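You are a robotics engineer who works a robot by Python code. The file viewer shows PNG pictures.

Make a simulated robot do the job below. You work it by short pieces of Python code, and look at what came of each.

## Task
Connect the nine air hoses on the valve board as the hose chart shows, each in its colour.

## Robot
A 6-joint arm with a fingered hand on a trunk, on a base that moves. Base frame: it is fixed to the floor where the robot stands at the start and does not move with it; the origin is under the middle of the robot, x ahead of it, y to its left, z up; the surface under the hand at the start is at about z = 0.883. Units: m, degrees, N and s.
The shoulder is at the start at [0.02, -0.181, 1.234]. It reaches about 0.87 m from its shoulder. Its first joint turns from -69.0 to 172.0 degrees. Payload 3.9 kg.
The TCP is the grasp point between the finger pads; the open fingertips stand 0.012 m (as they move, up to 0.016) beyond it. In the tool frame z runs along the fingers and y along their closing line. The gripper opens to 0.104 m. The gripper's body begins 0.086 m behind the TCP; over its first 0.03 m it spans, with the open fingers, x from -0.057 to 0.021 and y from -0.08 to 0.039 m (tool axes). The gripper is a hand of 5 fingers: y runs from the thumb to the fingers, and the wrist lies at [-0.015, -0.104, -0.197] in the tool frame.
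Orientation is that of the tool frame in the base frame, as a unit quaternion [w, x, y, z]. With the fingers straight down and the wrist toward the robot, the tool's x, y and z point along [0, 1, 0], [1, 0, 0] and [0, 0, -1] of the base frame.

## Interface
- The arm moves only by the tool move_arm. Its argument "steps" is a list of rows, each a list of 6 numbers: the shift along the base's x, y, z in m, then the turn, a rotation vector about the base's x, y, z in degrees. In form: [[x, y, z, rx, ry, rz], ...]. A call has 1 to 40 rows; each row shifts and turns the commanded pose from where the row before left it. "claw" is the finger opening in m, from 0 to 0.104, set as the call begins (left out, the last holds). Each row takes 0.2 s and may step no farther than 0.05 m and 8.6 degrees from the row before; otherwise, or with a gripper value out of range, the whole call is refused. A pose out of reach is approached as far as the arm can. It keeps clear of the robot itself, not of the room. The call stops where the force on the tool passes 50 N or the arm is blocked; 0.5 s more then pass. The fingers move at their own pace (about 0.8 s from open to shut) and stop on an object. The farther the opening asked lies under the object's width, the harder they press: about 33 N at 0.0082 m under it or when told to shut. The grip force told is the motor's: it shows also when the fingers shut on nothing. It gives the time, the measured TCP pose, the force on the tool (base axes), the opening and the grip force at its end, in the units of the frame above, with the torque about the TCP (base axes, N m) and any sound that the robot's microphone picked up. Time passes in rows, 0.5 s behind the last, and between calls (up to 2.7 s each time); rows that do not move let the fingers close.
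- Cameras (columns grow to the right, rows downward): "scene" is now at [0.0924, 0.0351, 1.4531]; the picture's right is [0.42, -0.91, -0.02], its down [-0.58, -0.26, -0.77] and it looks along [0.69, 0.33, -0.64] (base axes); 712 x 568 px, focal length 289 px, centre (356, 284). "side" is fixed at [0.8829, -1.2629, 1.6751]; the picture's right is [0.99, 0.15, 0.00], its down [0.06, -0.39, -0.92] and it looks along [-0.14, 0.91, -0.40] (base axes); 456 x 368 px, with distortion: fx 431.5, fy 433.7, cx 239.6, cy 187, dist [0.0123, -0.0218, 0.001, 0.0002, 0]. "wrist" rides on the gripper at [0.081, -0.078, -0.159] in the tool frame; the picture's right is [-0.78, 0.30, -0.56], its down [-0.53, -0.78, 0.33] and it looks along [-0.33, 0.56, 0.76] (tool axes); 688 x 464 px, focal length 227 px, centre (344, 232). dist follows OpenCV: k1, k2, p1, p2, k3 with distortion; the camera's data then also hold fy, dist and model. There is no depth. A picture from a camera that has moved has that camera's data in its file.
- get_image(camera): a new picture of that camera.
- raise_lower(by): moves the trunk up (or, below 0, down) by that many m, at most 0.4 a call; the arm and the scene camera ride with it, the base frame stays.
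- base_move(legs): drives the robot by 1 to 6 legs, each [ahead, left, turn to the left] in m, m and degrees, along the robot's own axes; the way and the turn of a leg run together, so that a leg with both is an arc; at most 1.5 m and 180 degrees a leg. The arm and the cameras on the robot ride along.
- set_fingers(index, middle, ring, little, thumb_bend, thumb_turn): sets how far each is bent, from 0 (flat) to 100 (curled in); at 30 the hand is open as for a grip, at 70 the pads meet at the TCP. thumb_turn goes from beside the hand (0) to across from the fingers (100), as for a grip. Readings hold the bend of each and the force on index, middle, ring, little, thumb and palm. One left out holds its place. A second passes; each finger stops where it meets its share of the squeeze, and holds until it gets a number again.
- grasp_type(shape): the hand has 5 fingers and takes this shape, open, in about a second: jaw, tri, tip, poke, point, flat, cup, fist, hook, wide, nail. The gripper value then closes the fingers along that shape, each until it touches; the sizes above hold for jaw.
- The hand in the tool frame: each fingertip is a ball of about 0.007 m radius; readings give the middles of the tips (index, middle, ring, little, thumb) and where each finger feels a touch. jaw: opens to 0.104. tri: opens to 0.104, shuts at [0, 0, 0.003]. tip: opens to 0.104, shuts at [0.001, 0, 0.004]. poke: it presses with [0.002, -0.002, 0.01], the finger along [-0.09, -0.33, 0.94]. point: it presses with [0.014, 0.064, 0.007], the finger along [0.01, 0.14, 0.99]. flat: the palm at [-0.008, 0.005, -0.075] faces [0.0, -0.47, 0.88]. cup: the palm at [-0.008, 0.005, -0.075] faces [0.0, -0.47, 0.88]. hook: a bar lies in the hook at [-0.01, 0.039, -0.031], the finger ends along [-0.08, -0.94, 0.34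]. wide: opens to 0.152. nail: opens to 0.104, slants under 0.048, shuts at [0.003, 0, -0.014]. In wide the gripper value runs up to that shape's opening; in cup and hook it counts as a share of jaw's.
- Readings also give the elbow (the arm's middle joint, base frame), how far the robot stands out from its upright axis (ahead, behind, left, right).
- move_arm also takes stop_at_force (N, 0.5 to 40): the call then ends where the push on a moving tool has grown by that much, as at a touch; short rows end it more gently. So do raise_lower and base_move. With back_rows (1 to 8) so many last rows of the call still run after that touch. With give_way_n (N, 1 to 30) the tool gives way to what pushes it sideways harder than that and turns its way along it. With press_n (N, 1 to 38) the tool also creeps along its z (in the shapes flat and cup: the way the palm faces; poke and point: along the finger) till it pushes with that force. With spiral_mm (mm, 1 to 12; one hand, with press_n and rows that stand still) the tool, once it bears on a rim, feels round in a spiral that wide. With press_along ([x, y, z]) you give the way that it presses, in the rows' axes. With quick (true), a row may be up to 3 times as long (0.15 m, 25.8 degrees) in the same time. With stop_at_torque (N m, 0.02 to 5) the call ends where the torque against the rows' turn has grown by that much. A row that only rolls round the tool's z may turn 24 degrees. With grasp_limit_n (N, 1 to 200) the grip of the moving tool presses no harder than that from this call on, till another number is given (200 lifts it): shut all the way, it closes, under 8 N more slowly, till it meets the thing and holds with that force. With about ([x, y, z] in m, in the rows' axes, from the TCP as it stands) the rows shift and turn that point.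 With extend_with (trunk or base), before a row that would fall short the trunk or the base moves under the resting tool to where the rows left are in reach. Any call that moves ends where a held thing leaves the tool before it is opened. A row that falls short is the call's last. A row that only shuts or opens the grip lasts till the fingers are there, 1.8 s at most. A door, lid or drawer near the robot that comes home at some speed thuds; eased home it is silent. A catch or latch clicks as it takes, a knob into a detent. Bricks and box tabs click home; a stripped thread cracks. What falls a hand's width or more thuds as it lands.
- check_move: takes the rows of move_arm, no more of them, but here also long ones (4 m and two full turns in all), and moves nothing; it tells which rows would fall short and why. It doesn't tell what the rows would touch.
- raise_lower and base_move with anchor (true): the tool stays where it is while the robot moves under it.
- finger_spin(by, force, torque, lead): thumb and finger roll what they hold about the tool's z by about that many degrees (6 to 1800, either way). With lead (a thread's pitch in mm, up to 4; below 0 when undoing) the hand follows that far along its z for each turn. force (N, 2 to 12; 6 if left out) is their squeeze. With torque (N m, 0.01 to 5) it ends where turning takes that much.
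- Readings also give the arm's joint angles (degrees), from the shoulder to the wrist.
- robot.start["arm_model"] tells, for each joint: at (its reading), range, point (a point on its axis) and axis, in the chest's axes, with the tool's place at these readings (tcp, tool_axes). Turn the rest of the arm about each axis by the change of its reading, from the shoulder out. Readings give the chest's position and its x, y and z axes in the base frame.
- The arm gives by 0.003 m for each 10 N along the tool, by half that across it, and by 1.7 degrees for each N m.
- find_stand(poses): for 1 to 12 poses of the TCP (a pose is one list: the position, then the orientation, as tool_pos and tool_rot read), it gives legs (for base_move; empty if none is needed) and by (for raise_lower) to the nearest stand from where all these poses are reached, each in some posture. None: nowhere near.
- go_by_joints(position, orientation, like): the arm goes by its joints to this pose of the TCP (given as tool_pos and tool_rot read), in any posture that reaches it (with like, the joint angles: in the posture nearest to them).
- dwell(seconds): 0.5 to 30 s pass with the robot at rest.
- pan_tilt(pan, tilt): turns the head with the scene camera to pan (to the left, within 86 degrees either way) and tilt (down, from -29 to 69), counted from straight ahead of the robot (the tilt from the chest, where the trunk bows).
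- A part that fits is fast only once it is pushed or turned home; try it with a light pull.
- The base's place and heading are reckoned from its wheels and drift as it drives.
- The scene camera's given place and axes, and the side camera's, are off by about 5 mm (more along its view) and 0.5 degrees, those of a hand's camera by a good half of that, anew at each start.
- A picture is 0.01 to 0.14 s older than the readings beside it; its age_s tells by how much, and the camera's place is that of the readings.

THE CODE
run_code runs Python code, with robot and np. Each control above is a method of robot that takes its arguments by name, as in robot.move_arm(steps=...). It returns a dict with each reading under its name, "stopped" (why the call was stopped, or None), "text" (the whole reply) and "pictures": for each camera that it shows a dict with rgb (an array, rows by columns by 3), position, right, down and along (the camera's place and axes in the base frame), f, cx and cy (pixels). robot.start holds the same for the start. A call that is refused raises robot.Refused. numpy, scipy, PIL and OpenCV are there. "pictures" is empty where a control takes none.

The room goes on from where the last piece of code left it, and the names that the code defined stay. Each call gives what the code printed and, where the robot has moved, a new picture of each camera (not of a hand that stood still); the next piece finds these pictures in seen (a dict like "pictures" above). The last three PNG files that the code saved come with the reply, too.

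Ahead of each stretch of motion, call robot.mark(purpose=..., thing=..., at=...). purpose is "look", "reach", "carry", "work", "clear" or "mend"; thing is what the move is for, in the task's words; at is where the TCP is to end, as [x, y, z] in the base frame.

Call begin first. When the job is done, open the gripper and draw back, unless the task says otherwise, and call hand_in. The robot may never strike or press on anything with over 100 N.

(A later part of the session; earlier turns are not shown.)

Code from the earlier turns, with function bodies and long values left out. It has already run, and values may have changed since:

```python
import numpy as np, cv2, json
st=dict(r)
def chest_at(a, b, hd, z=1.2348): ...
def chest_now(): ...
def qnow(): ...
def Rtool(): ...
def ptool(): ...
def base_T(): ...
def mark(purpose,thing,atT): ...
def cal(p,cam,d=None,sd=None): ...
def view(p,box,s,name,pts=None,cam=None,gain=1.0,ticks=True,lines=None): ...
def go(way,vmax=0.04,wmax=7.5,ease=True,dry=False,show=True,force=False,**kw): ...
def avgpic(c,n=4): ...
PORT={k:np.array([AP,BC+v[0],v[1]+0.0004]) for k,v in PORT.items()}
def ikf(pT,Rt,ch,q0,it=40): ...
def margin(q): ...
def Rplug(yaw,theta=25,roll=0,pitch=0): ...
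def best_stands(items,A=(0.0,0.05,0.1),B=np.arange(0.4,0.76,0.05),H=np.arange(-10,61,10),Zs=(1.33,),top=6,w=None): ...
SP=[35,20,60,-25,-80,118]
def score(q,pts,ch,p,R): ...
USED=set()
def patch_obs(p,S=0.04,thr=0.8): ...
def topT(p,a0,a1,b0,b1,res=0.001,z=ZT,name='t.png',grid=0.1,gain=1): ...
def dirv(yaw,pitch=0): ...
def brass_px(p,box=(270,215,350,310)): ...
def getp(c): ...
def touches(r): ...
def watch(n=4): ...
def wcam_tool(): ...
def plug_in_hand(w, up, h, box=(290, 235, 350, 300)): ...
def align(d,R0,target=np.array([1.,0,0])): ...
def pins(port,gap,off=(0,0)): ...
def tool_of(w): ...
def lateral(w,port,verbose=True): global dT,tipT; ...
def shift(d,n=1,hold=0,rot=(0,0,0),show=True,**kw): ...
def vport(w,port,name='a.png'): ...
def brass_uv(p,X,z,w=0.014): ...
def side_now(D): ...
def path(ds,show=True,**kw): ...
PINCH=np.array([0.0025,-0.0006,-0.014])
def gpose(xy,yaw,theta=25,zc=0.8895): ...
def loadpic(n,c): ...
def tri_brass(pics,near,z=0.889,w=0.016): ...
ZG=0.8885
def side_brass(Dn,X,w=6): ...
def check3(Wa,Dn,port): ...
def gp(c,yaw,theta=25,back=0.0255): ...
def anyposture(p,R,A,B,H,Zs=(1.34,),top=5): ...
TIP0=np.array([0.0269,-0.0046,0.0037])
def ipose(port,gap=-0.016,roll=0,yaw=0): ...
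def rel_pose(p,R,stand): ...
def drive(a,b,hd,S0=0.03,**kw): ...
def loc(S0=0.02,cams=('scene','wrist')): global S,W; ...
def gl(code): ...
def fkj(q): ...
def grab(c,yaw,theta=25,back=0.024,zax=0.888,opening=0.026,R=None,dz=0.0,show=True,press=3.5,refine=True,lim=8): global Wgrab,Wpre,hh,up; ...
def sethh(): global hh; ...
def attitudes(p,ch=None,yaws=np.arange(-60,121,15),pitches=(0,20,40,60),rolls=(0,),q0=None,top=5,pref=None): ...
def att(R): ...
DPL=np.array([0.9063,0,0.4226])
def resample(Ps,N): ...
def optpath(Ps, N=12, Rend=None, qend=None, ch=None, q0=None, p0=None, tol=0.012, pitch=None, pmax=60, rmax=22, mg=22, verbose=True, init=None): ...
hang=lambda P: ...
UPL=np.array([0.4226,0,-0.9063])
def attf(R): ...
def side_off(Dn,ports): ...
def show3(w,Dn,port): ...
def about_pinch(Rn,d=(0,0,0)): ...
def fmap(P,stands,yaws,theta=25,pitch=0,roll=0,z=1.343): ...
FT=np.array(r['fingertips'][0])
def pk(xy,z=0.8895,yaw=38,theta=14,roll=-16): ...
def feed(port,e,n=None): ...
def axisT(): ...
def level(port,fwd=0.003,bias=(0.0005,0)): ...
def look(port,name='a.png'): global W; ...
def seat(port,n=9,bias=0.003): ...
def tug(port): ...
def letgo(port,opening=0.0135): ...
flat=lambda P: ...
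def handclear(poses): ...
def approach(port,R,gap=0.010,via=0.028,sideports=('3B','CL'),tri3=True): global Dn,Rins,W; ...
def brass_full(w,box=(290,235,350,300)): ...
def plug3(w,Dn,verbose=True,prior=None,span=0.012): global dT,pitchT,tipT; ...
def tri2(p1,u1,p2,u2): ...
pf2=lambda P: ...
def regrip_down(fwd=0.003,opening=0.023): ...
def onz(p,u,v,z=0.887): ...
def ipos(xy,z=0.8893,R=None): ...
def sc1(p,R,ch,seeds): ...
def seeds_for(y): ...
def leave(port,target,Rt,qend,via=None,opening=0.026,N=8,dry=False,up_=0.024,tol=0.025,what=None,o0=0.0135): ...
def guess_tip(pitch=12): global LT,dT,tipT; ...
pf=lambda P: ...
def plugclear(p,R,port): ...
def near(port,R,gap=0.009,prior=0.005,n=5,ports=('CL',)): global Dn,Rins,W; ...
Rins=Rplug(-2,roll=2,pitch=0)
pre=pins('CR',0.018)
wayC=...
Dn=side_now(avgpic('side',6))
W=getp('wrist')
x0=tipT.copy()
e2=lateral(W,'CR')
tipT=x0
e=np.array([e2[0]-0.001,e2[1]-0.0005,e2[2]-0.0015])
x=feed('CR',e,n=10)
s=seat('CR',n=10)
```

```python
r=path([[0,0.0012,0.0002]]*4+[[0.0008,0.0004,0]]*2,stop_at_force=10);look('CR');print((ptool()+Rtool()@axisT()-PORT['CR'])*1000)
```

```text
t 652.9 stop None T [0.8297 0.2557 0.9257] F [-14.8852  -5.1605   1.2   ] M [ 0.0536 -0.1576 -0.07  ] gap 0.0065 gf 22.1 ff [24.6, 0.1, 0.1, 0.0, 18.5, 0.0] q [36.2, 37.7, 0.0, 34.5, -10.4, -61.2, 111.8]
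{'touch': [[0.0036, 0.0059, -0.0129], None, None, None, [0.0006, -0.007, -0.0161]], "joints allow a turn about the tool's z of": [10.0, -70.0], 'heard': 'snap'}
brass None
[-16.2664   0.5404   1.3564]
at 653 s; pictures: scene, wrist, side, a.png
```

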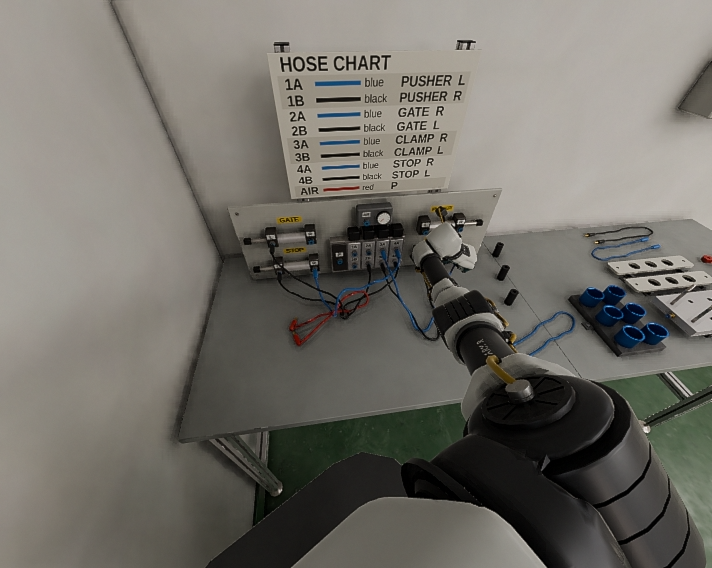

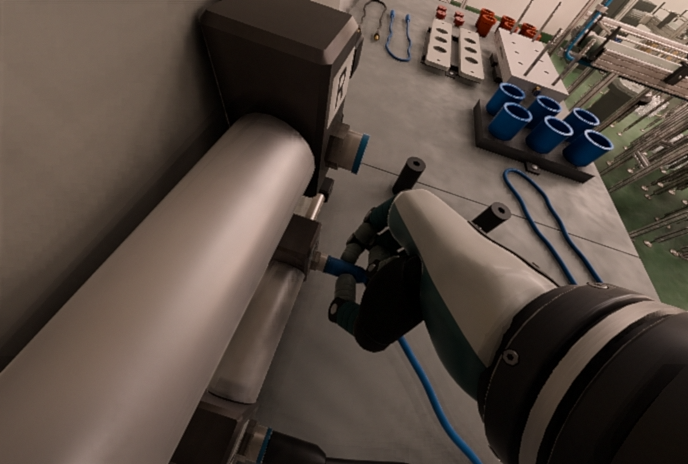

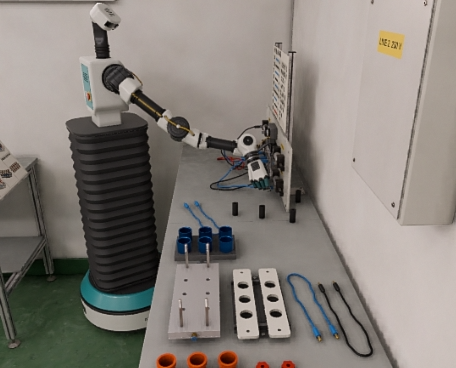

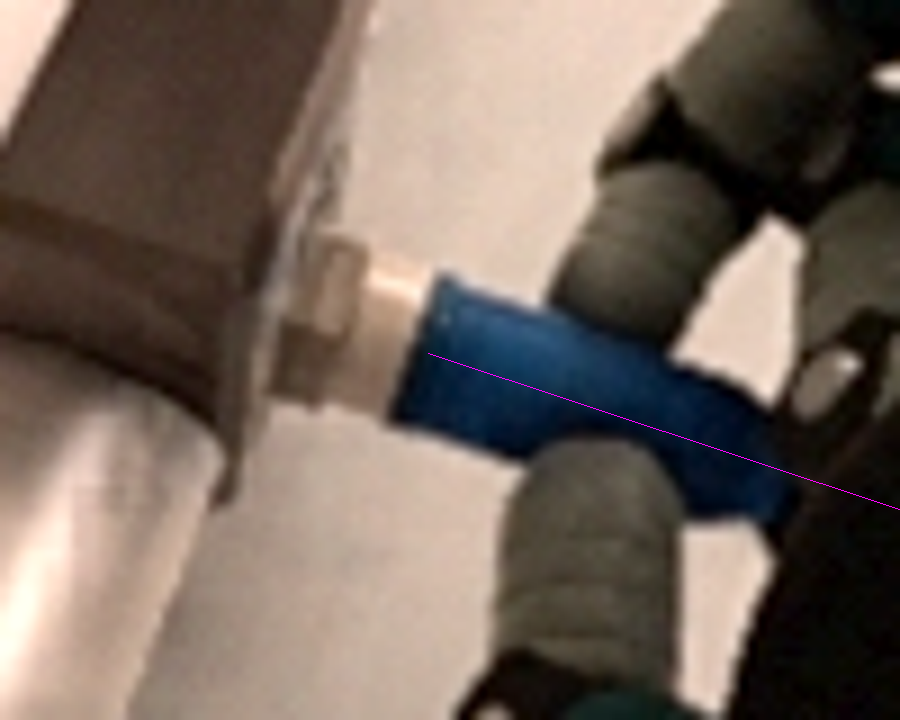

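```python
USED.add('CR');tug('CR')
S=cal(avgpic('scene',5),'scene');Dn=side_now(avgpic('side',10))
topT(Dn,0.40,1.05,-0.80,0.05,0.0008,z=0.886,name='t.png',gain=1.2)
topT(S,0.40,1.05,-0.80,0.05,0.0008,z=0.886,name='t2.png',gain=1.4);print(USED)
```

```text
pull [ 3.2 -8.  -1.5] back [-0.011  -0.0026  0.0005]
brass None
{'4A', 'SR', 'SL', 'CR', '3B', '3A', '4B', '2B', 'GL', 'CL'}
at 654 s; pictures: scene, wrist, side, b.png, t.png, t2.png
```

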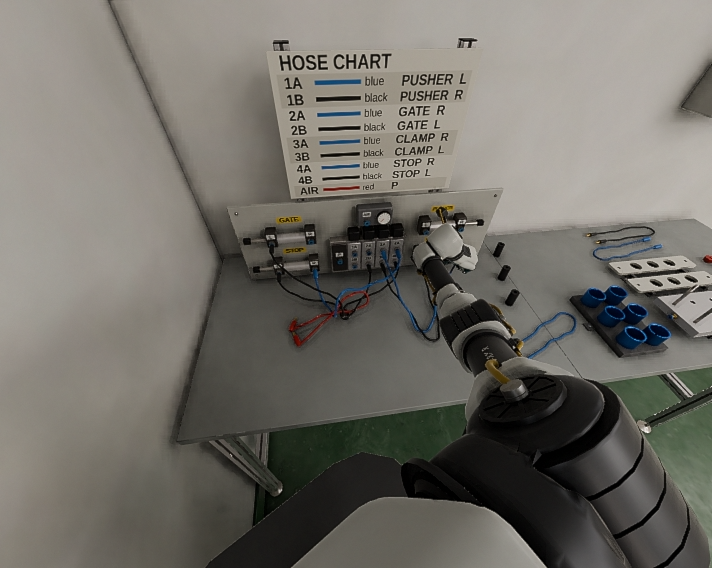

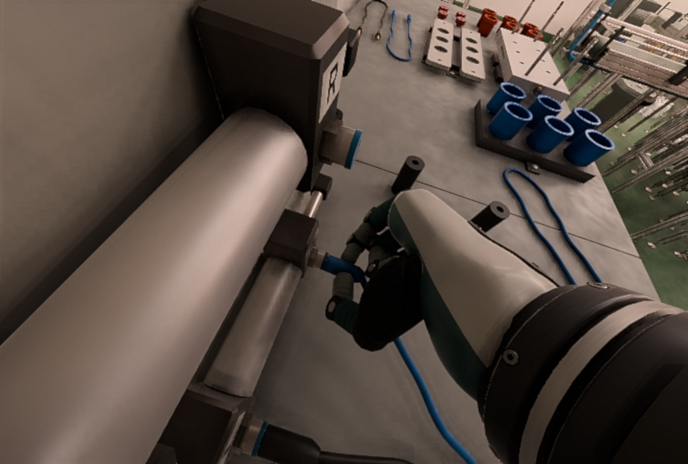

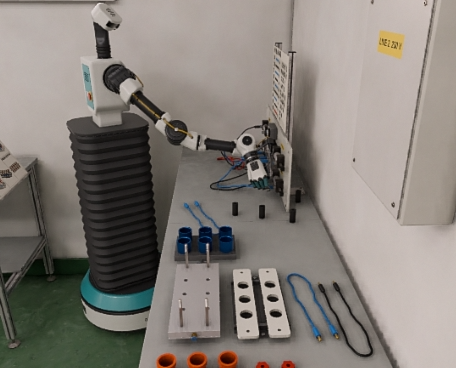

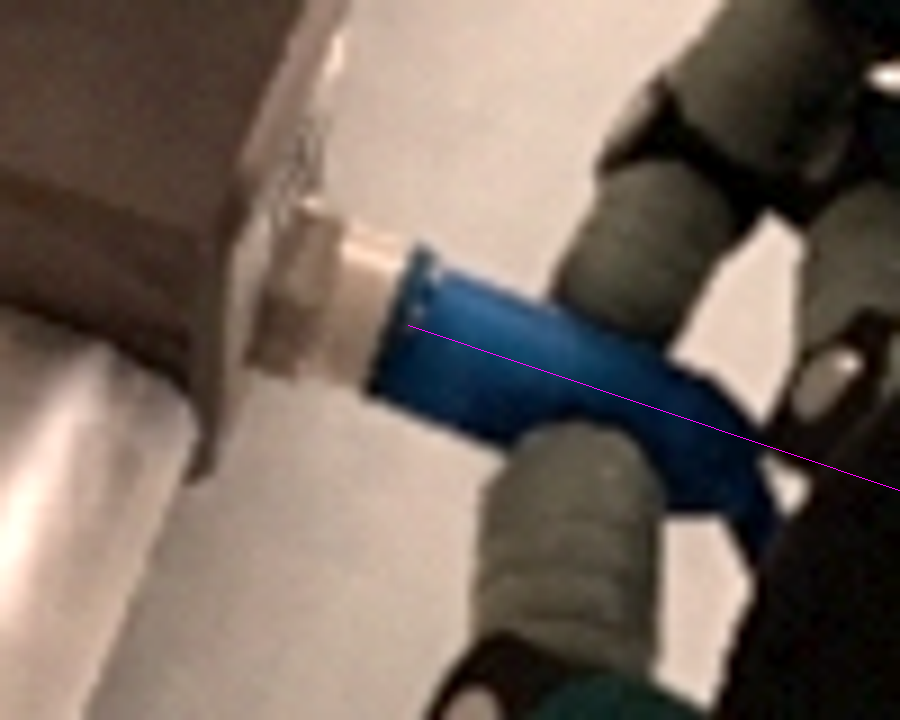

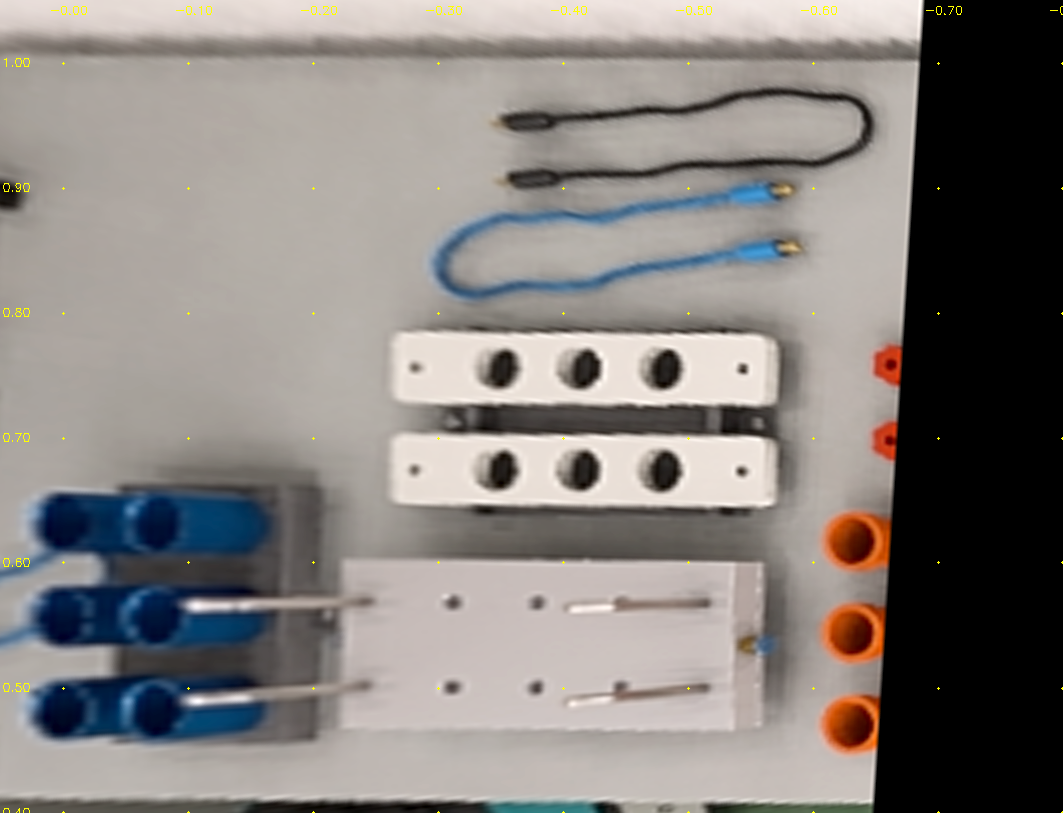

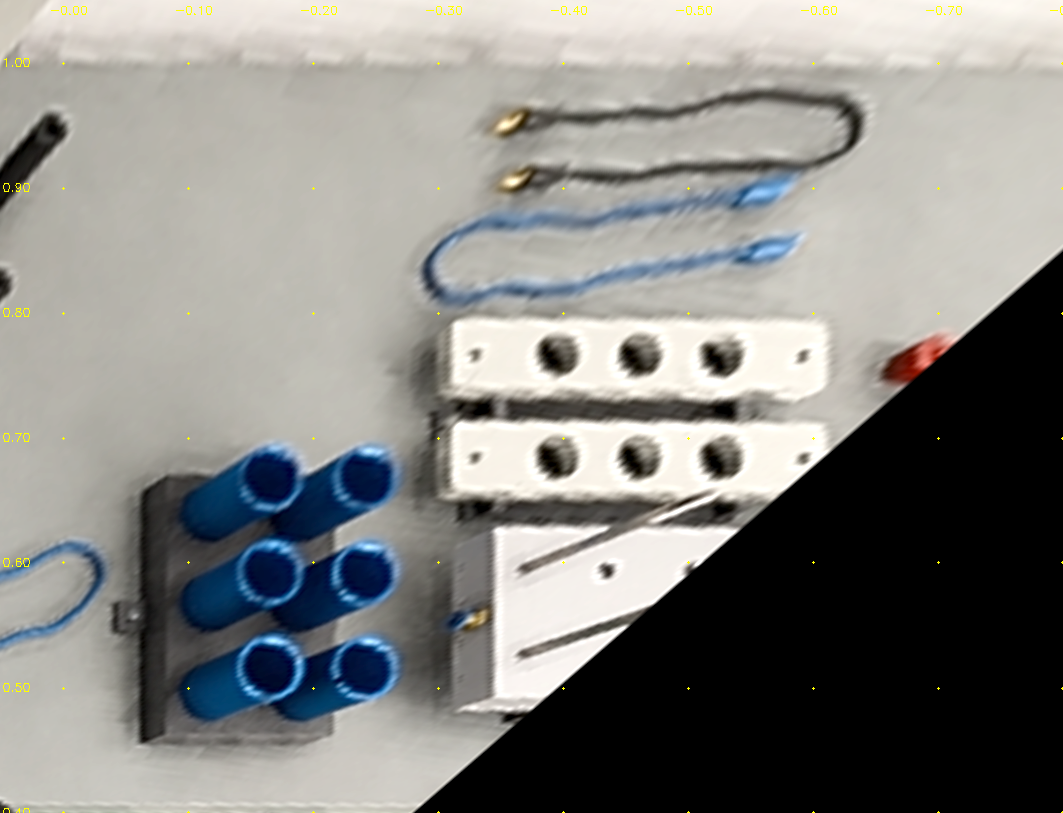

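```python
cK=np.array([0.907,-0.356])
items=[(*gp(cK,92,back=0.028),[20,35,70,0,-60,30]),(*pk((0.893,-0.385),yaw=80),[20,35,70,0,-60,30])]
o=best_stands(items,A=(0.08,0.11),B=np.arange(-0.55,0.05,0.1),H=np.arange(0,51,10),Zs=(1.343,),top=10)
def postA(P,ch,yaws,pitches):
    out=[]
    for y in yaws:
        for pi_ in pitches:
            R=Rplug(y,pitch=pi_)
            for seed in ([60,-3,106,-88,-88,104],[20,10,130,-60,-70,100]):
                q,e,pts=ikf(np.array(P),R,ch,seed,25)
                if e<2e-3 and q[4]<0 and q[3]<20: out.append((round(min(score(q,pts,ch,np.array(P),R),88-q[1])),y,pi_,q.round().astype(int).tolist()));break
    out.sort(key=lambda t:-t[0]);return out[:1]
for stand in ((0.08,0.70,20),(0.08,0.60,25),(0.08,0.45,25),(0.08,0.45,15),(0.08,0.35,30),(0.0,0.6,10),(-0.05,0.55,10)):
    ch=chest_at(*stand,1.343)
    print(stand,'1B',round(sc1(*ipose('1B',-0.028,0),ch,[SP])[0]),'PR',round(sc1(*ipose('PR',-0.028,0),ch,[SP])[0]))
    for P in ([0.47,0.33,1.45],[0.49,0.63,1.45],[0.50,0.82,1.45]): print('    ',P,postA(P,ch,range(-60,91,15),(55,75)))
```

```text
27.0 (0.11, -0.35, 50.0, 1.343) [27. 27.] [[19, 44, 51, 51, -37, 25], [3, 39, 69, -7, -37, 78]]
24.7 (0.11, -0.45, 50.0, 1.343) [25. 31.] [[31, 34, 45, 34, -38, 30], [17, 27, 61, -18, -41, 73]]
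16.8 (0.11, -0.25, 50.0, 1.343) [25. 17.] [[12, 54, 45, 75, -35, 8], [-12, 51, 69, -2, -27, 90]]
14.1 (0.11, -0.35, 40.0, 1.343) [14. 26.] [[40, 32, 34, 44, -39, 10], [19, 26, 61, -10, -36, 60]]
0.5 (0.11, -0.25, 40.0, 1.343) [ 1. 21.] [[44, 41, 21, 62, -40, -12], [9, 37, 64, 3, -31, 60]]
-50.0 (0.08, -0.35, 50.0, 1.343) [-50.] [[42, 42, 20, 58, -35, -2]]
-50.0 (0.11, -0.55, 50.0, 1.343) [-50.] [[54, 23, 12, 23, -26, 26]]
-50.0 (0.11, -0.45, 40.0, 1.343) [-50.] [[55, 22, 13, 32, -29, 11]]
-50.1 (0.11, -0.35, 30.0, 1.343) [-50.] [[58, 20, 11, 40, -33, -3]]
-50.1 (0.08, -0.25, 50.0, 1.343) [-50.] [[41, 50, 13, 76, -40, -19]]
(0.08, 0.7, 20) 1B -99 PR 6
     [0.47, 0.33, 1.45] [(3, -60, 75, [34, 37, 121, -87, -112, 114])]
     [0.49, 0.63, 1.45] []
     [0.5, 0.82, 1.45] []
(0.08, 0.6, 25) 1B -99 PR 30
     [0.47, 0.33, 1.45] [(14, -60, 75, [39, 18, 121, -108, -101, 109])]
     [0.49, 0.63, 1.45] []
     [0.5, 0.82, 1.45] []
(0.08, 0.45, 25) 1B -99 PR 28
     [0.47, 0.33, 1.45] [(6, -60, 55, [53, -17, 103, -133, -107, 107])]
     [0.49, 0.63, 1.45] []
     [0.5, 0.82, 1.45] []
(0.08, 0.45, 15) 1B -99 PR 9
     [0.47, 0.33, 1.45] []
     [0.49, 0.63, 1.45] []
     [0.5, 0.82, 1.45] []
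(0.08, 0.35, 30) 1B -99 PR 24
     [0.47, 0.33, 1.45] [(1, -60, 75, [45, -22, 96, -147, -104, 129])]
     [0.49, 0.63, 1.45] []
     [0.5, 0.82, 1.45] []
(0.0, 0.6, 10) 1B -99 PR -99
     [0.47, 0.33, 1.45] [(18, -60, 75, [48, -5, 94, -114, -94, 133])]
     [0.49, 0.63, 1.45] [(3, 75, 55, [53, -20, 134, 10, -109, 74])]
     [0.5, 0.82, 1.45] []
(-0.05, 0.55, 10) 1B -99 PR -99
     [0.47, 0.33, 1.45] [(13, -60, 75, [54, -10, 77, -117, -100, 141])]
     [0.49, 0.63, 1.45] []
     [0.5, 0.82, 1.45] []
at 654 s; pictures: none, as the robot has not moved
```

```python
import inspect, time
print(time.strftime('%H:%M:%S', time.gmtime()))
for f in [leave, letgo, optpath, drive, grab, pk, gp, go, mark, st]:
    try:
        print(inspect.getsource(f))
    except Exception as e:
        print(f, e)
st()
```

```text
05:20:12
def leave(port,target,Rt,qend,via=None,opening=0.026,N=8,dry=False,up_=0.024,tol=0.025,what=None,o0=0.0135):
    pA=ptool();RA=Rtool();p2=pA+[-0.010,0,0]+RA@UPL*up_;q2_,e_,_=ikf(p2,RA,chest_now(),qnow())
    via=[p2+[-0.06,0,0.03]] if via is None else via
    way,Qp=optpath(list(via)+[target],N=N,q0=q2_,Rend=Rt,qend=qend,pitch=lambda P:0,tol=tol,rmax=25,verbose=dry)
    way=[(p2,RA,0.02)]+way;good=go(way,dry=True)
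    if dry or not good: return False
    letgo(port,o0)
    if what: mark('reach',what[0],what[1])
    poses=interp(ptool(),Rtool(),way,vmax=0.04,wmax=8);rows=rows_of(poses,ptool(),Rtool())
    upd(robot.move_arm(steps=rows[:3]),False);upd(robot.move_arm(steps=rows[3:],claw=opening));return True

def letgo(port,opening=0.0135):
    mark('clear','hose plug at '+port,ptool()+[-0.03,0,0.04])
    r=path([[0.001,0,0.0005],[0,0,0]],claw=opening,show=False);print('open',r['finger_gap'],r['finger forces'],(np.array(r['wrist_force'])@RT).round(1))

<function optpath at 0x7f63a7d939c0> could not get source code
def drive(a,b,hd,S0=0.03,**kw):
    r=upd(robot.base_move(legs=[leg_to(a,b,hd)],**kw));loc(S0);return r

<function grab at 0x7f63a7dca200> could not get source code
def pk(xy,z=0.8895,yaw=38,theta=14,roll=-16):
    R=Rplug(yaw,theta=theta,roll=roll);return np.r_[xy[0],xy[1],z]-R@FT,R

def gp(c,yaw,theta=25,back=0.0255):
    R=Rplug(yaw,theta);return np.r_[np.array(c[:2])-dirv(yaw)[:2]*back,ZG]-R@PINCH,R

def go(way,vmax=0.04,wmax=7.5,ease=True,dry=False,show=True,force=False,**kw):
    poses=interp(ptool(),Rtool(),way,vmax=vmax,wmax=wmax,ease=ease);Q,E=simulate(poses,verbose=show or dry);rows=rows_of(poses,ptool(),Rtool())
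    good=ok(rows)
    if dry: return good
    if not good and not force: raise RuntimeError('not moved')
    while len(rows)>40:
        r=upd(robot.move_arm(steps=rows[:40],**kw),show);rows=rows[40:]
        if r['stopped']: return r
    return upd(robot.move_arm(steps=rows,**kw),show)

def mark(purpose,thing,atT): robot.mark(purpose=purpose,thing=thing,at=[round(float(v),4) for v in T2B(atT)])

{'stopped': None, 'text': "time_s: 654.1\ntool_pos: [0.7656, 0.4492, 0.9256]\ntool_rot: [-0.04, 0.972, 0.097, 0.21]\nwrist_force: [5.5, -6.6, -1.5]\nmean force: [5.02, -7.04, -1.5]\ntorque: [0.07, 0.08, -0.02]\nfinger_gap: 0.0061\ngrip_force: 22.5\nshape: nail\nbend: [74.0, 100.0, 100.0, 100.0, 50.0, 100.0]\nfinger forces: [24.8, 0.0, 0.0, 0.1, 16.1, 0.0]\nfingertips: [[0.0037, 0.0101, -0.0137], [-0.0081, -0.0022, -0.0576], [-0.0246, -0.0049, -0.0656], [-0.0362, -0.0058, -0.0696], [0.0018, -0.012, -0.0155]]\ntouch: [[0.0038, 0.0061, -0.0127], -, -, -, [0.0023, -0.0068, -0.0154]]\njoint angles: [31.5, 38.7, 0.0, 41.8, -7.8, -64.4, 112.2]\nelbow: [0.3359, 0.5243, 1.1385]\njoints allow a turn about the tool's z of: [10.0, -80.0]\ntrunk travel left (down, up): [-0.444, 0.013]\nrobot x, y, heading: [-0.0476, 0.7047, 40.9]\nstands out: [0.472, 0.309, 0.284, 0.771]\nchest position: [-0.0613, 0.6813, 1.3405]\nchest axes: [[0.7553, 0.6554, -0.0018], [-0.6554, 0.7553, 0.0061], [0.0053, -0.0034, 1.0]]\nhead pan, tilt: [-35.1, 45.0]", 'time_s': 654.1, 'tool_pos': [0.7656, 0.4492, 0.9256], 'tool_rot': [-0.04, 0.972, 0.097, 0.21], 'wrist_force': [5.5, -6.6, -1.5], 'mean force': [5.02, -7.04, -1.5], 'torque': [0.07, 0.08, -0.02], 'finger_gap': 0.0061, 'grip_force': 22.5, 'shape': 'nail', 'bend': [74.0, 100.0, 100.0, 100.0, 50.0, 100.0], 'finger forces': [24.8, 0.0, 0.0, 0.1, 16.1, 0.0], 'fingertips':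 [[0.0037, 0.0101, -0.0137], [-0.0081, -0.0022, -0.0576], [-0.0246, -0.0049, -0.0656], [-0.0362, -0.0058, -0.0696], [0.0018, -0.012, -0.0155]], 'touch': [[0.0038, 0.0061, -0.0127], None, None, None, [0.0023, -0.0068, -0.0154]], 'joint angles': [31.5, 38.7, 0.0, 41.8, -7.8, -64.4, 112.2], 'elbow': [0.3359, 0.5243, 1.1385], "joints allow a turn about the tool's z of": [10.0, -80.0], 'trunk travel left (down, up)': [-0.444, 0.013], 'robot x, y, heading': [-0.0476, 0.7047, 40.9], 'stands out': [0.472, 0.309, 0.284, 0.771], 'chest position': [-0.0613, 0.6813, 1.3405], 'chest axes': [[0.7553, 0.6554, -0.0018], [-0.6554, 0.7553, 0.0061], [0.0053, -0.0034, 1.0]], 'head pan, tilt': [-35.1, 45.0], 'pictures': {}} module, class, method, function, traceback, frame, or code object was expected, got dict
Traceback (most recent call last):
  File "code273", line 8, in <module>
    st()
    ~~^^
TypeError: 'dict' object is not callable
at 654 s; pictures: none, as the robot has not moved
```

```python
S=cal(avgpic('scene',3),'scene');D=cal(avgpic('side',4),'side');W=cal(avgpic('wrist',2),'wrist')
view(S,(0,0,712,568),2,'a.png',gain=1.3);view(D,(0,0,456,368),3,'b.png',gain=1.3);view(W,(0,0,688,464),2,'c.png',gain=1.5)
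print(ptool(),base_T(),TIP0,PINCH,UPL,DPL,ZG,FT)
```

```text
[0.8279 0.2566 0.9256] (np.float64(0.10039129412054562), np.float64(0.7007844248030969), np.float64(26.935754833465023)) [ 0.0269 -0.0046  0.0037] [ 0.0025 -0.0006 -0.014 ] [ 0.4226  0.     -0.9063] [0.9063 0.     0.4226] 0.8885 [0.0028 0.0042 0.0039]
at 654 s; pictures: a.png, b.png, c.png
```

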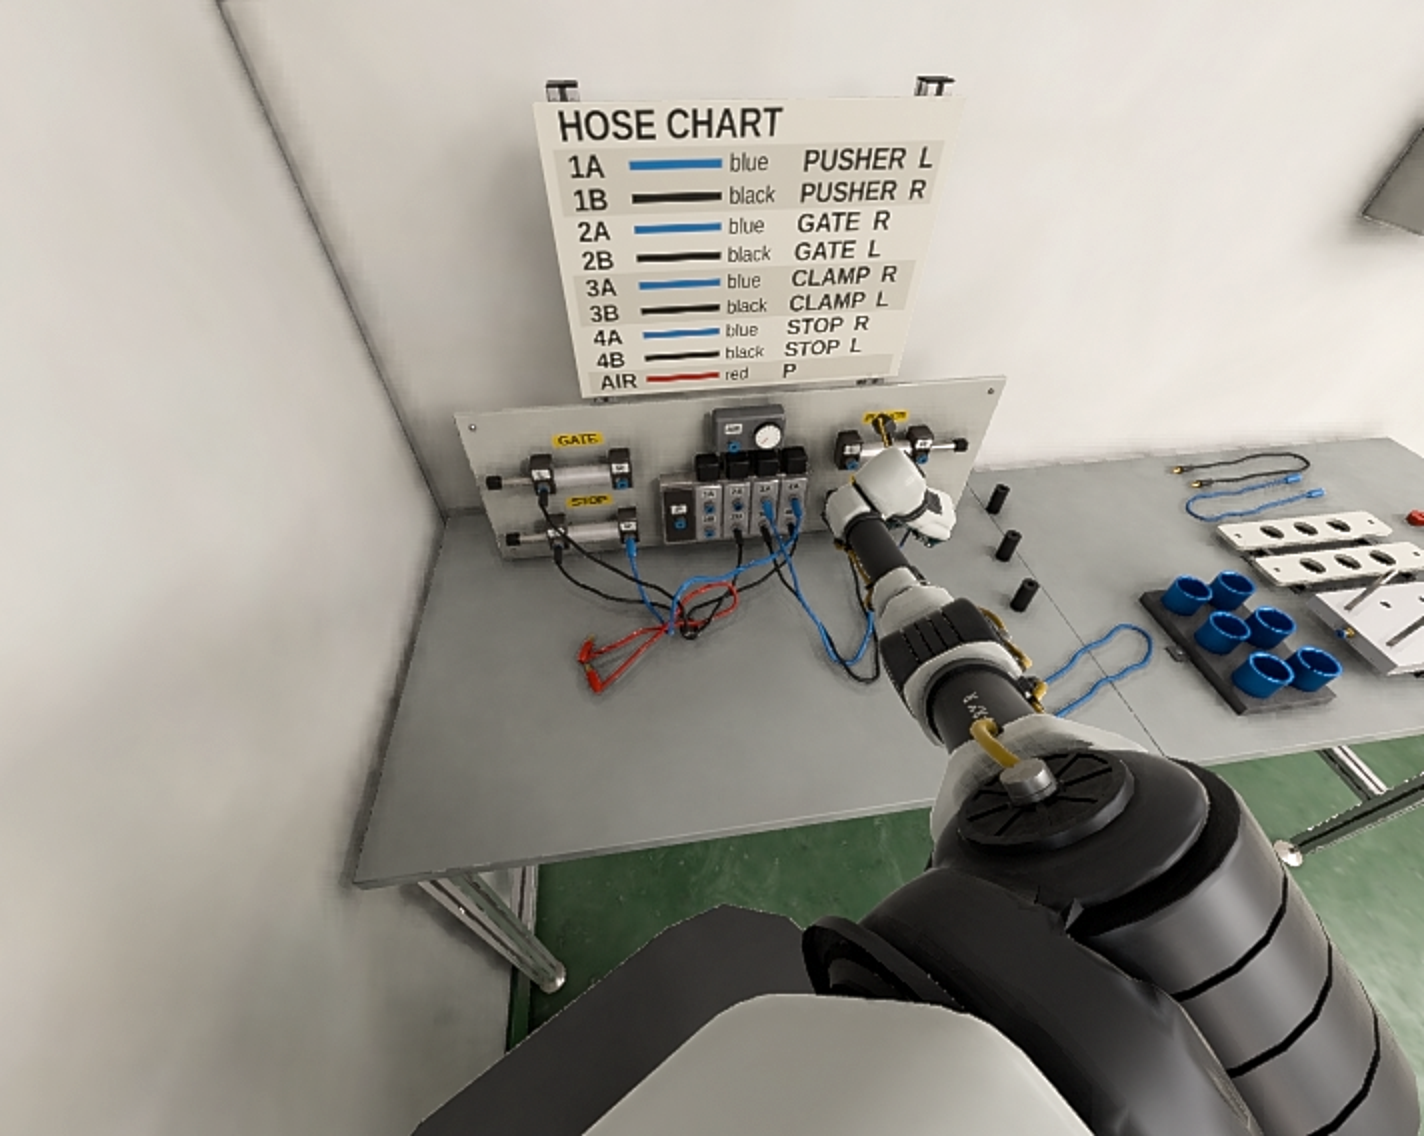

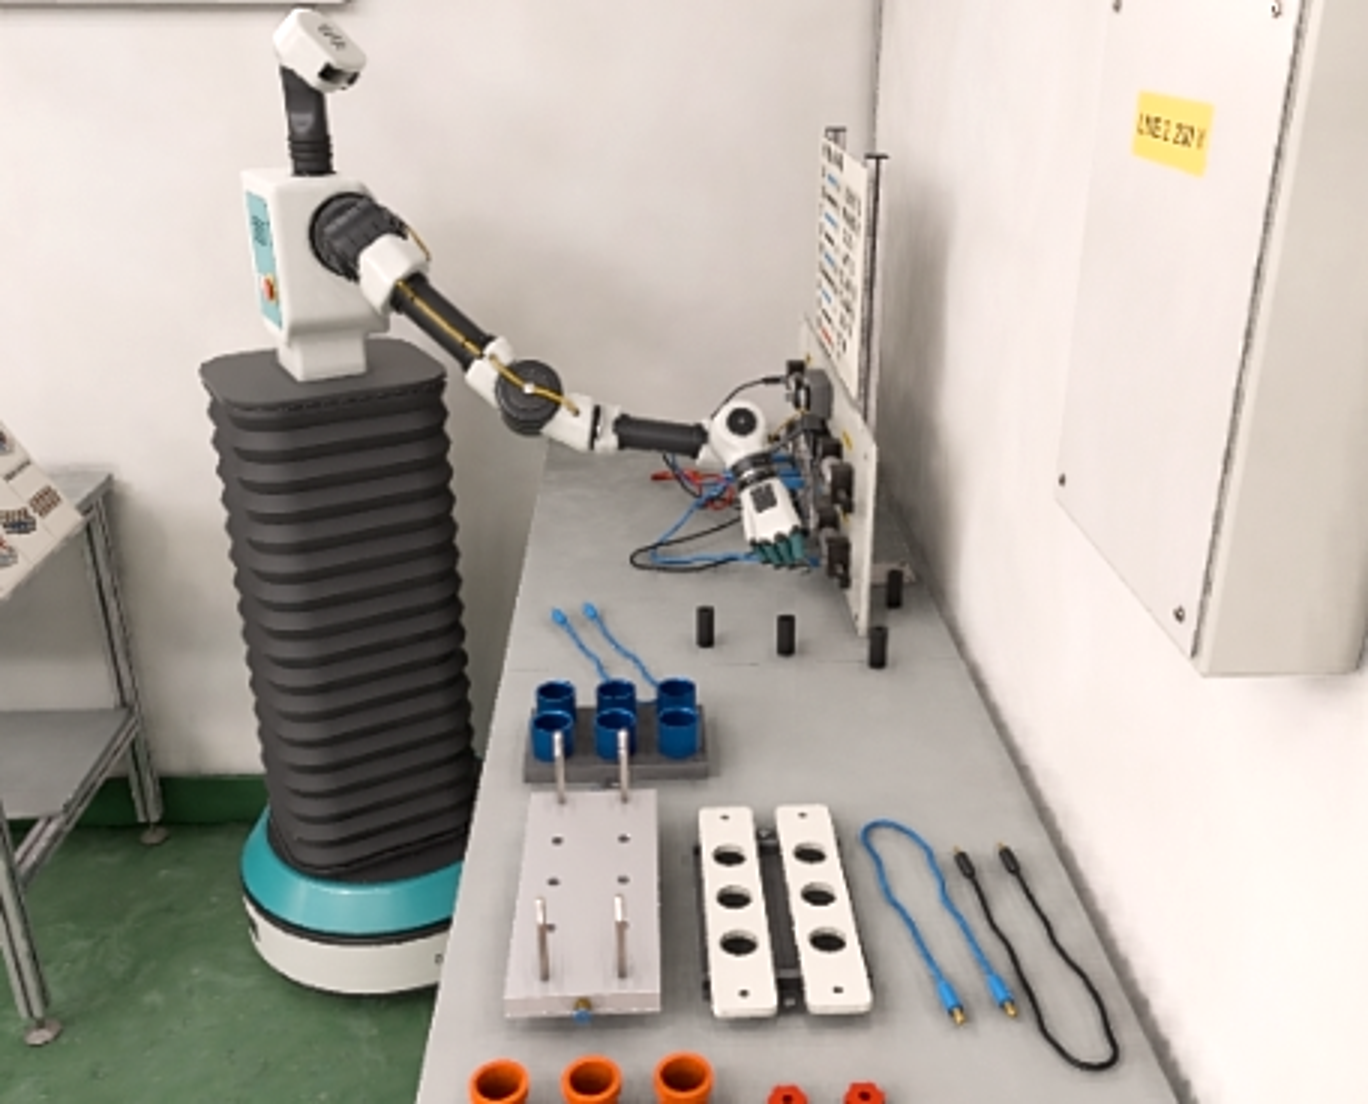

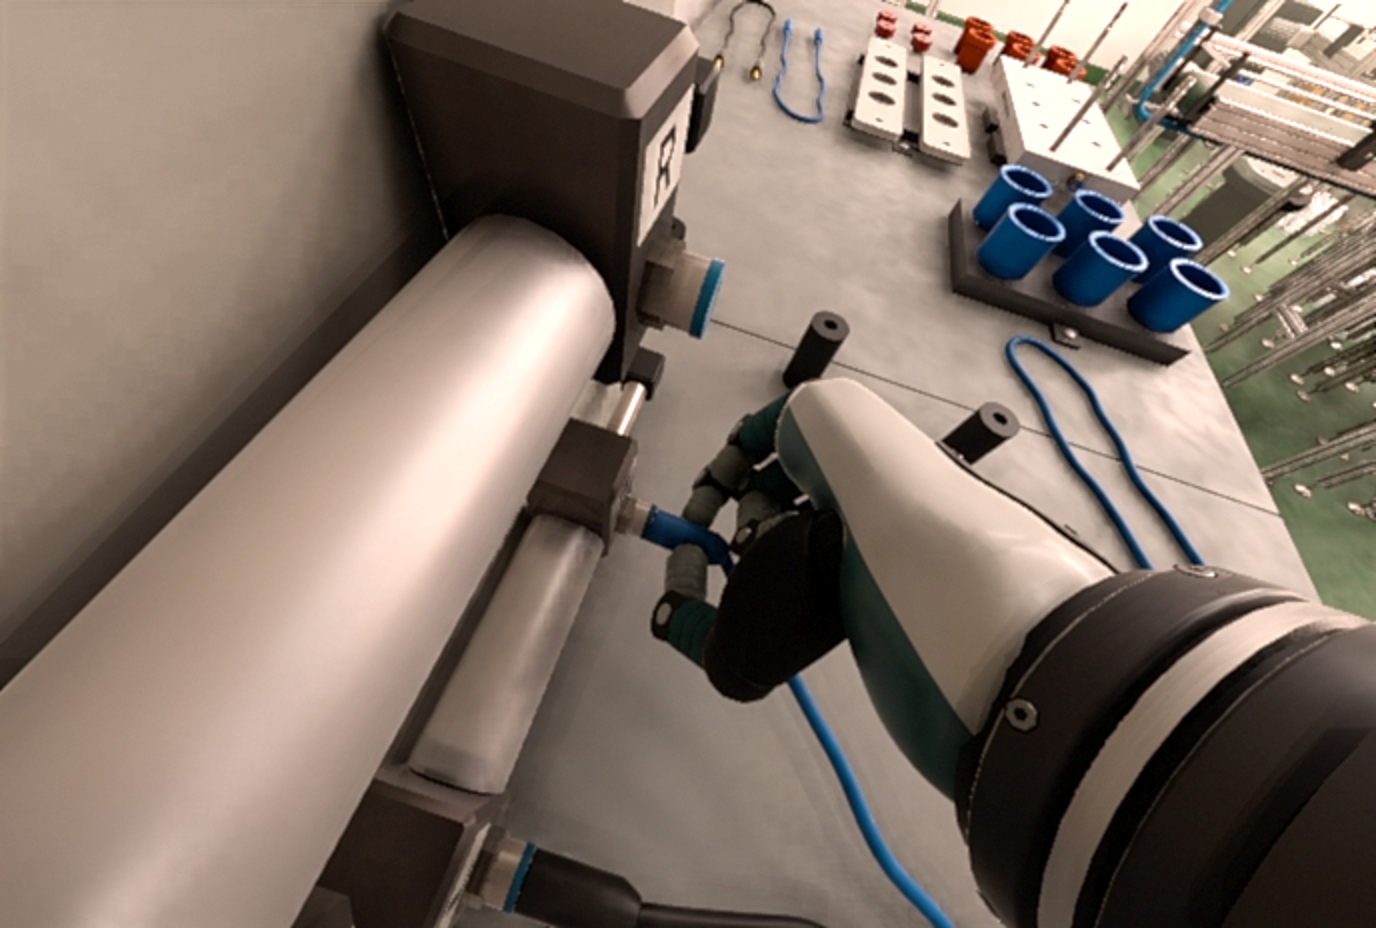

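```python
def bestatt(P,ch,yaws,pitches,seeds=([20,35,70,0,-85,60],[60,-3,106,-88,-88,104],[20,10,130,-60,-70,100],[-20,40,100,60,-60,20]),top=1):
    out=[]
    for y in yaws:
        for pi_ in pitches:
            R=Rplug(y,pitch=pi_)
            for seed in seeds:
                q,e,pts=ikf(np.array(P),R,ch,seed,20)
                if e<2e-3 and q[4]<0: out.append((round(min(score(q,pts,ch,np.array(P),R),88-q[1])),int(y),pi_,q.round().astype(int).tolist()))
    out.sort(key=lambda t:-t[0]);return out[:top]
t0=time.time()
for s_ in [(0.08,0.35,25),(0.08,0.35,10),(0.05,0.3,15),(0.1,0.45,25)]:
    ch=chest_at(*s_,1.343);print(s_)
    print('  PR',[(ro,)+tuple(np.round(x).tolist() if x is not None else None for x in sc1(*ipose('PR',roll=ro),ch,seeds_for(0))) for ro in (0,10)])
    for P,pis in [((0.53,0.68,1.45),(60,75)),((0.50,0.5,1.3),(50,65)),((0.48,0.37,1.17),(30,45))]:
        print('  ',P,bestatt(P,ch,range(-30,181,30),pis,top=3))
print(time.time()-t0)
print(robot.start['arm_model'])
```

```text
(0.08, 0.35, 25)
  PR [(0, 23.0, [53.0, 4.0, 43.0, -40.0, -89.0, 118.0]), (10, 24.0, [51.0, 7.0, 50.0, -29.0, -91.0, 117.0])]
   (0.53, 0.68, 1.45) [(13, 150, 60, [68, -10, 78, 76, -90, 53]), (13, 150, 60, [68, -10, 78, 76, -90, 53]), (13, 150, 60, [68, -10, 78, 76, -90, 53])]
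   (0.5, 0.5, 1.3) [(32, 150, 65, [33, 18, 110, 105, -83, 53]), (32, 150, 65, [33, 18, 110, 105, -83, 53]), (32, 150, 65, [33, 18, 110, 105, -83, 53])]
   (0.48, 0.37, 1.17) [(28, 150, 45, [13, 48, 116, 120, -77, 24]), (28, 150, 45, [13, 48, 116, 120, -77, 24]), (28, 150, 45, [13, 48, 116, 120, -77, 24])]
(0.08, 0.35, 10)
  PR [(0, -99, None), (10, -7.0, [70.0, -9.0, 13.0, -38.0, -74.0, 126.0])]
   (0.53, 0.68, 1.45) []
   (0.5, 0.5, 1.3) [(16, 150, 65, [41, -7, 98, 93, -99, 50]), (16, 150, 65, [41, -7, 98, 93, -99, 50]), (16, 150, 65, [41, -7, 98, 93, -99, 50])]
   (0.48, 0.37, 1.17) [(13, 120, 45, [11, 22, 131, 82, -78, 46]), (13, 120, 45, [11, 22, 131, 82, -78, 46]), (13, 120, 45, [11, 22, 131, 82, -78, 46])]
(0.05, 0.3, 15)
  PR [(0, -99, None), (10, -99, None)]
   (0.53, 0.68, 1.45) [(3, 150, 75, [84, -20, 34, 90, -76, 33]), (3, 150, 75, [84, -20, 34, 90, -76, 33]), (3, 150, 75, [84, -20, 34, 90, -76, 33])]
   (0.5, 0.5, 1.3) [(17, 150, 65, [45, -6, 90, 89, -96, 45]), (17, 150, 65, [45, -6, 90, 89, -96, 45]), (17, 150, 65, [45, -6, 90, 89, -96, 45])]
   (0.48, 0.37, 1.17) [(16, 120, 45, [14, 15, 128, 73, -80, 46]), (16, 120, 45, [14, 15, 128, 73, -80, 46]), (16, 120, 45, [14, 15, 128, 73, -80, 46])]
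(0.1, 0.45, 25)
  PR [(0, 22.0, [42.0, 15.0, 62.0, -31.0, -93.0, 110.0]), (10, 20.0, [41.0, 18.0, 66.0, -19.0, -95.0, 111.0])]
   (0.53, 0.68, 1.45) [(25, 150, 75, [52, 2, 102, 93, -81, 70]), (25, 150, 75, [52, 2, 102, 93, -81, 70]), (25, 150, 75, [52, 2, 102, 93, -81, 70])]
   (0.5, 0.5, 1.3) [(28, 150, 65, [24, 46, 116, 132, -70, 43]), (28, 150, 65, [24, 46, 116, 132, -70, 43]), (28, 150, 65, [24, 46, 116, 132, -70, 43])]
   (0.48, 0.37, 1.17) [(6, 180, 30, [23, 51, 108, 128, -109, 6]), (6, 180, 30, [23, 51, 108, 128, -109, 6]), (2, 180, 45, [23, 46, 100, 134, -113, 13])]
7.96282172203064
{'at': [126.94, -5.86, 0.0, 18.97, -0.27, -106.7, 5.77], 'range': [[-66.0, 170.0], [-23.0, 147.0], [0.0, 0.0], [2.0, 144.0], [-164.0, 164.0], [-115.0, 115.0], [-172.0, 172.0]], 'point': [[0.0377, -0.1095, 0.0012], [0.0377, -0.1792, 0.0013], [0.1166, -0.169, 0.0608], [0.2825, -0.1451, 0.2234], [0.3611, -0.1346, 0.2868], [0.4802, -0.1759, 0.4611], [0.5151, -0.176, 0.4185]], 'axis': [[-0.0001, -1.0, 0.0017], [0.6024, -0.0014, -0.7982], [0.0, 0.0, 0.0], [0.0814, -0.9947, 0.0632], [0.5551, 0.0979, 0.826], [0.0775, -0.9948, 0.0659], [0.6338, -0.0018, -0.7735]], 'slides': [False, False, False, False, False, False, False], 'tcp': [0.5926, -0.1613, 0.2682], 'tool_axes': [[0.0003, 1.0, -0.0021], [0.9992, -0.0002, 0.0407], [0.0407, -0.0022, -0.9992]]}
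at 654 s; pictures: none, as the robot has not moved
```

```python
SF=(0.11,-0.35,50);chF=chest_at(*SF,1.343)
Rpk=Rplug(92,theta=14,roll=-16)
for P,R,nm in [(np.array([0.80,-0.38,1.08]),Rpk,'pre'),(*pk((0.893,-0.385),yaw=92),'poke'),(*gp((0.907,-0.356),92),'grasp')]:
    print(nm,sc1(P,R,chF,seeds_for(92)))
pT_,RT_=rel_pose(np.array([0.80,-0.38,1.08]),Rpk,SF);sq,qT=sc1(pT_,RT_,chest_now(),seeds_for(69));print(pT_,sq,qT)
leave('CR',pT_,RT_,qT,dry=True)
```

```text
pre (-99, None)
poke (np.float64(17.733166553966043), array([  0.7857,  42.7536,  69.2606,   7.9123, -27.7332,  61.7585]))
grasp (np.float64(27.100356725302944), array([ 18.9102,  44.2272,  51.0923,  50.937 , -37.1004,  25.1134]))
[0.7235 0.4029 1.08  ] -99 None
Traceback (most recent call last):
  File "code279", line 6, in <module>
    leave('CR',pT_,RT_,qT,dry=True)
    ~~~~~^^^^^^^^^^^^^^^^^^^^^^^^^^
  File "code247", line 4, in leave
    way,Qp=optpath(list(via)+[target],N=N,q0=q2_,Rend=Rt,qend=qend,pitch=lambda P:0,tol=tol,rmax=25,verbose=dry)
           ~~~~~~~^^^^^^^^^^^^^^^^^^^^^^^^^^^^^^^^^^^^^^^^^^^^^^^^^^^^^^^^^^^^^^^^^^^^^^^^^^^^^^^^^^^^^^^^^^^^^^
RuntimeError: end not reachable 0.358
at 654 s; pictures: none, as the robot has not moved
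```

```python
sd=[[0,40,90,10,-50,60],[10,20,90,10,-60,60],[-10,50,110,20,-60,60]]
for P in [(0.80,-0.38,1.08),(0.83,-0.38,1.05)]:
  for R in (Rpk,Rplug(92,theta=20,roll=-8),Rplug(92)):
    print(P,sc1(np.array(P),R,chF,sd))
```

```text
(0.8, -0.38, 1.08) (-99, None)
(0.8, -0.38, 1.08) (-99, None)
(0.8, -0.38, 1.08) (-99, None)
(0.83, -0.38, 1.05) (-99, None)
(0.83, -0.38, 1.05) (-99, None)
(0.83, -0.38, 1.05) (-99, None)
at 654 s; pictures: none, as the robot has not moved
```

```python
q=np.array([0.8,42.75,69.3,7.9,-27.7,61.8]);p0,_=pk((0.893,-0.385),yaw=92)
for s in np.linspace(0,1,6):
    P=p0*(1-s)+s*np.array([0.80,-0.38,1.08]);q,e,pts=ikf(P,Rpk,chF,q);print(P.round(3),q.round(),round(e,4),pts[2].round(2),pts[4].round(2))
print(qnow())
```

```text
[ 0.888 -0.389  0.891] [  1.  43.  69.   8. -28.  62.] 0.0 [ 0.46 -0.57  1.1 ] [ 0.74 -0.46  1.04]
[ 0.871 -0.387  0.929] [ -7.  49.  81.   7. -34.  71.] 0.0 [ 0.45 -0.61  1.12] [ 0.72 -0.45  1.08]
[ 0.853 -0.385  0.967] [-15.  57.  91.   7. -38.  82.] 0.0 [ 0.46 -0.65  1.16] [ 0.7  -0.45  1.12]
[ 0.835 -0.384  1.005] [-35.  80.  98.   0. -36. 116.] 0.005 [ 0.5  -0.67  1.28] [ 0.69 -0.45  1.16]
[ 0.818 -0.382  1.042] [-22.  68. 108.  11. -50.  92.] 0.2589 [ 0.52 -0.66  1.31] [ 0.66 -0.41  1.18]
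[ 0.8  -0.38  1.08] [-19.  70. 115.  13. -59.  92.] 0.3399 [ 0.53 -0.64  1.34] [ 0.64 -0.38  1.22]
[ 31.5  38.7  41.8  -7.8 -64.4 112.2]
at 654 s; pictures: none, as the robot has not moved
```

```python
pG,RG=gp((0.907,-0.356),92)
def pmin(Q): return min(min(margin(q),88-q[1]) for q in Q)
def hangp(P): return np.clip((P[2]-0.93)/0.35,0,1)*70
for s_ in [(0.11,-0.35,50),(0.11,-0.35,35),(0.11,-0.45,50),(0.11,-0.45,35),(0.11,-0.55,50),(0.11,-0.25,35),(0.11,-0.25,50)]:
    ch=chest_at(*s_,1.343);sg,qg=sc1(pG,RG,ch,[[19,44,51,51,-37,25],[40,20,50,60,-50,0]])
    print(s_,'grasp',np.round(sg),None if qg is None else qg.round())
    if qg is None: continue
    try:
        way,Q=optpath([pG+[0,0,0.03],(0.87,-0.40,1.1),(0.80,-0.36,1.35),(0.70,-0.28,1.55)],N=10,ch=ch,q0=qg,p0=pG,pitch=hangp,tol=0.02,verbose=True)
    except Exception as e: print(e)
```

```text
(0.11, -0.35, 50) grasp 27.0 [ 19.  44.  51.  51. -37.  25.]
[ 0.907 -0.384  0.942] [96  7  8] [ 22  52  52  69 -51  20] off 0.009 clr 0.28
[ 0.894 -0.39   1.015] [103  17  14] [ 26  60  51  86 -64  16] off 0.008 clr 0.31
[ 0.877 -0.394  1.09 ] [110  29  16] [ 29  66  48 101 -74  14] off 0.007 clr 0.33
[ 0.856 -0.388  1.16 ] [118  42  15] [ 32  69  46 114 -82  15] off 0.004 clr 0.34
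[ 0.836 -0.376  1.229] [126  55  12] [ 37  71  45 125 -88  19] off 0.004 clr 0.35
[ 0.817 -0.364  1.299] [133  63   8] [ 42  71  46 133 -92  23] off 0.005 clr 0.35
[ 0.794 -0.349  1.366] [139  68   2] [ 47  71  49 138 -94  28] off 0.005 clr 0.36
[ 0.766 -0.327  1.428] [146  70  -4] [ 54  69  54 141 -94  33] off 0.005 clr 0.35
[ 0.734 -0.303  1.489] [151  71 -10] [ 60  66  60 142 -92  38] off 0.004 clr 0.35
[ 0.7  -0.28  1.55] [155  73 -15] [ 67  61  64 142 -88  43] off 0.0 clr 0.35
(0.11, -0.35, 35) grasp -99 None
(0.11, -0.45, 50) grasp 24.0 [ 31.  33.  44.  34. -38.  30.]
[ 0.908 -0.384  0.942] [94 11  5] [ 27  42  55  54 -47  30] off 0.01 clr 0.24
[ 0.894 -0.39   1.014] [100  21   8] [ 24  52  63  74 -53  30] off 0.009 clr 0.28
[ 0.878 -0.394  1.087] [106  30  10] [ 21  61  68  93 -56  30] off 0.008 clr 0.31
[ 0.861 -0.383  1.157] [110  41  10] [ 20  67  70 110 -56  31] off 0.011 clr 0.33
[ 0.847 -0.361  1.228] [114  54   7] [ 21  70  72 125 -52  30] off 0.022 clr 0.34
[ 0.833 -0.339  1.302] [117  65   0] [ 24  71  75 138 -48  26] off 0.035 clr 0.34
[ 0.807 -0.336  1.373] [120  70  -9] [ 26  74  77 150 -47  18] off 0.024 clr 0.36
[ 0.761 -0.387  1.398] [131  55 -15] [ 21  89  75 163 -61   4] off 0.065 clr 0.4
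[ 0.653 -0.516  1.382] [174  25  16] [  -8  123   65  171 -109  -20] off 0.249 clr 0.35
[ 0.696 -0.285  1.549] [-85 139 -10] [ -62  166   61  160 -207  -54] off 0.007 clr 0.28
(0.11, -0.45, 35) grasp -99 None
(0.11, -0.55, 50) grasp -99 None
(0.11, -0.25, 35) grasp -99 None
(0.11, -0.25, 50) grasp 25.0 [ 12.  54.  46.  75. -35.   9.]
[ 0.906 -0.384  0.942] [95  7  9] [ 18  61  42  86 -52   6] off 0.008 clr 0.31
[ 0.893 -0.391  1.016] [100  18  14] [ 24  67  38  97 -67   3] off 0.007 clr 0.33
[ 0.876 -0.393  1.09 ] [106  30  16] [ 29  72  33 108 -79   3] off 0.007 clr 0.35
[ 0.858 -0.384  1.158] [113  45  15] [ 34  74  29 118 -88   6] off 0.008 clr 0.36
[ 0.846 -0.367  1.227] [119  57   9] [ 38  76  28 129 -94   9] off 0.017 clr 0.37
[ 0.838 -0.348  1.301] [124  65   0] [ 42  77  31 139 -95  11] off 0.031 clr 0.37
[ 0.82  -0.334  1.369] [128  65 -11] [ 42  79  38 148 -93   9] off 0.034 clr 0.38
[ 0.77  -0.346  1.398] [138  49 -16] [ 32  90  47 157 -96   0] off 0.034 clr 0.4
[ 0.666 -0.415  1.383] [173  24  17] [   3  114   56  158 -122  -19] off 0.166 clr 0.37
[ 0.696 -0.282  1.548] [-83 127   9] [ -49  147   69  145 -187  -47] off 0.005 clr 0.3
at 654 s; pictures: none, as the robot has not moved
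```

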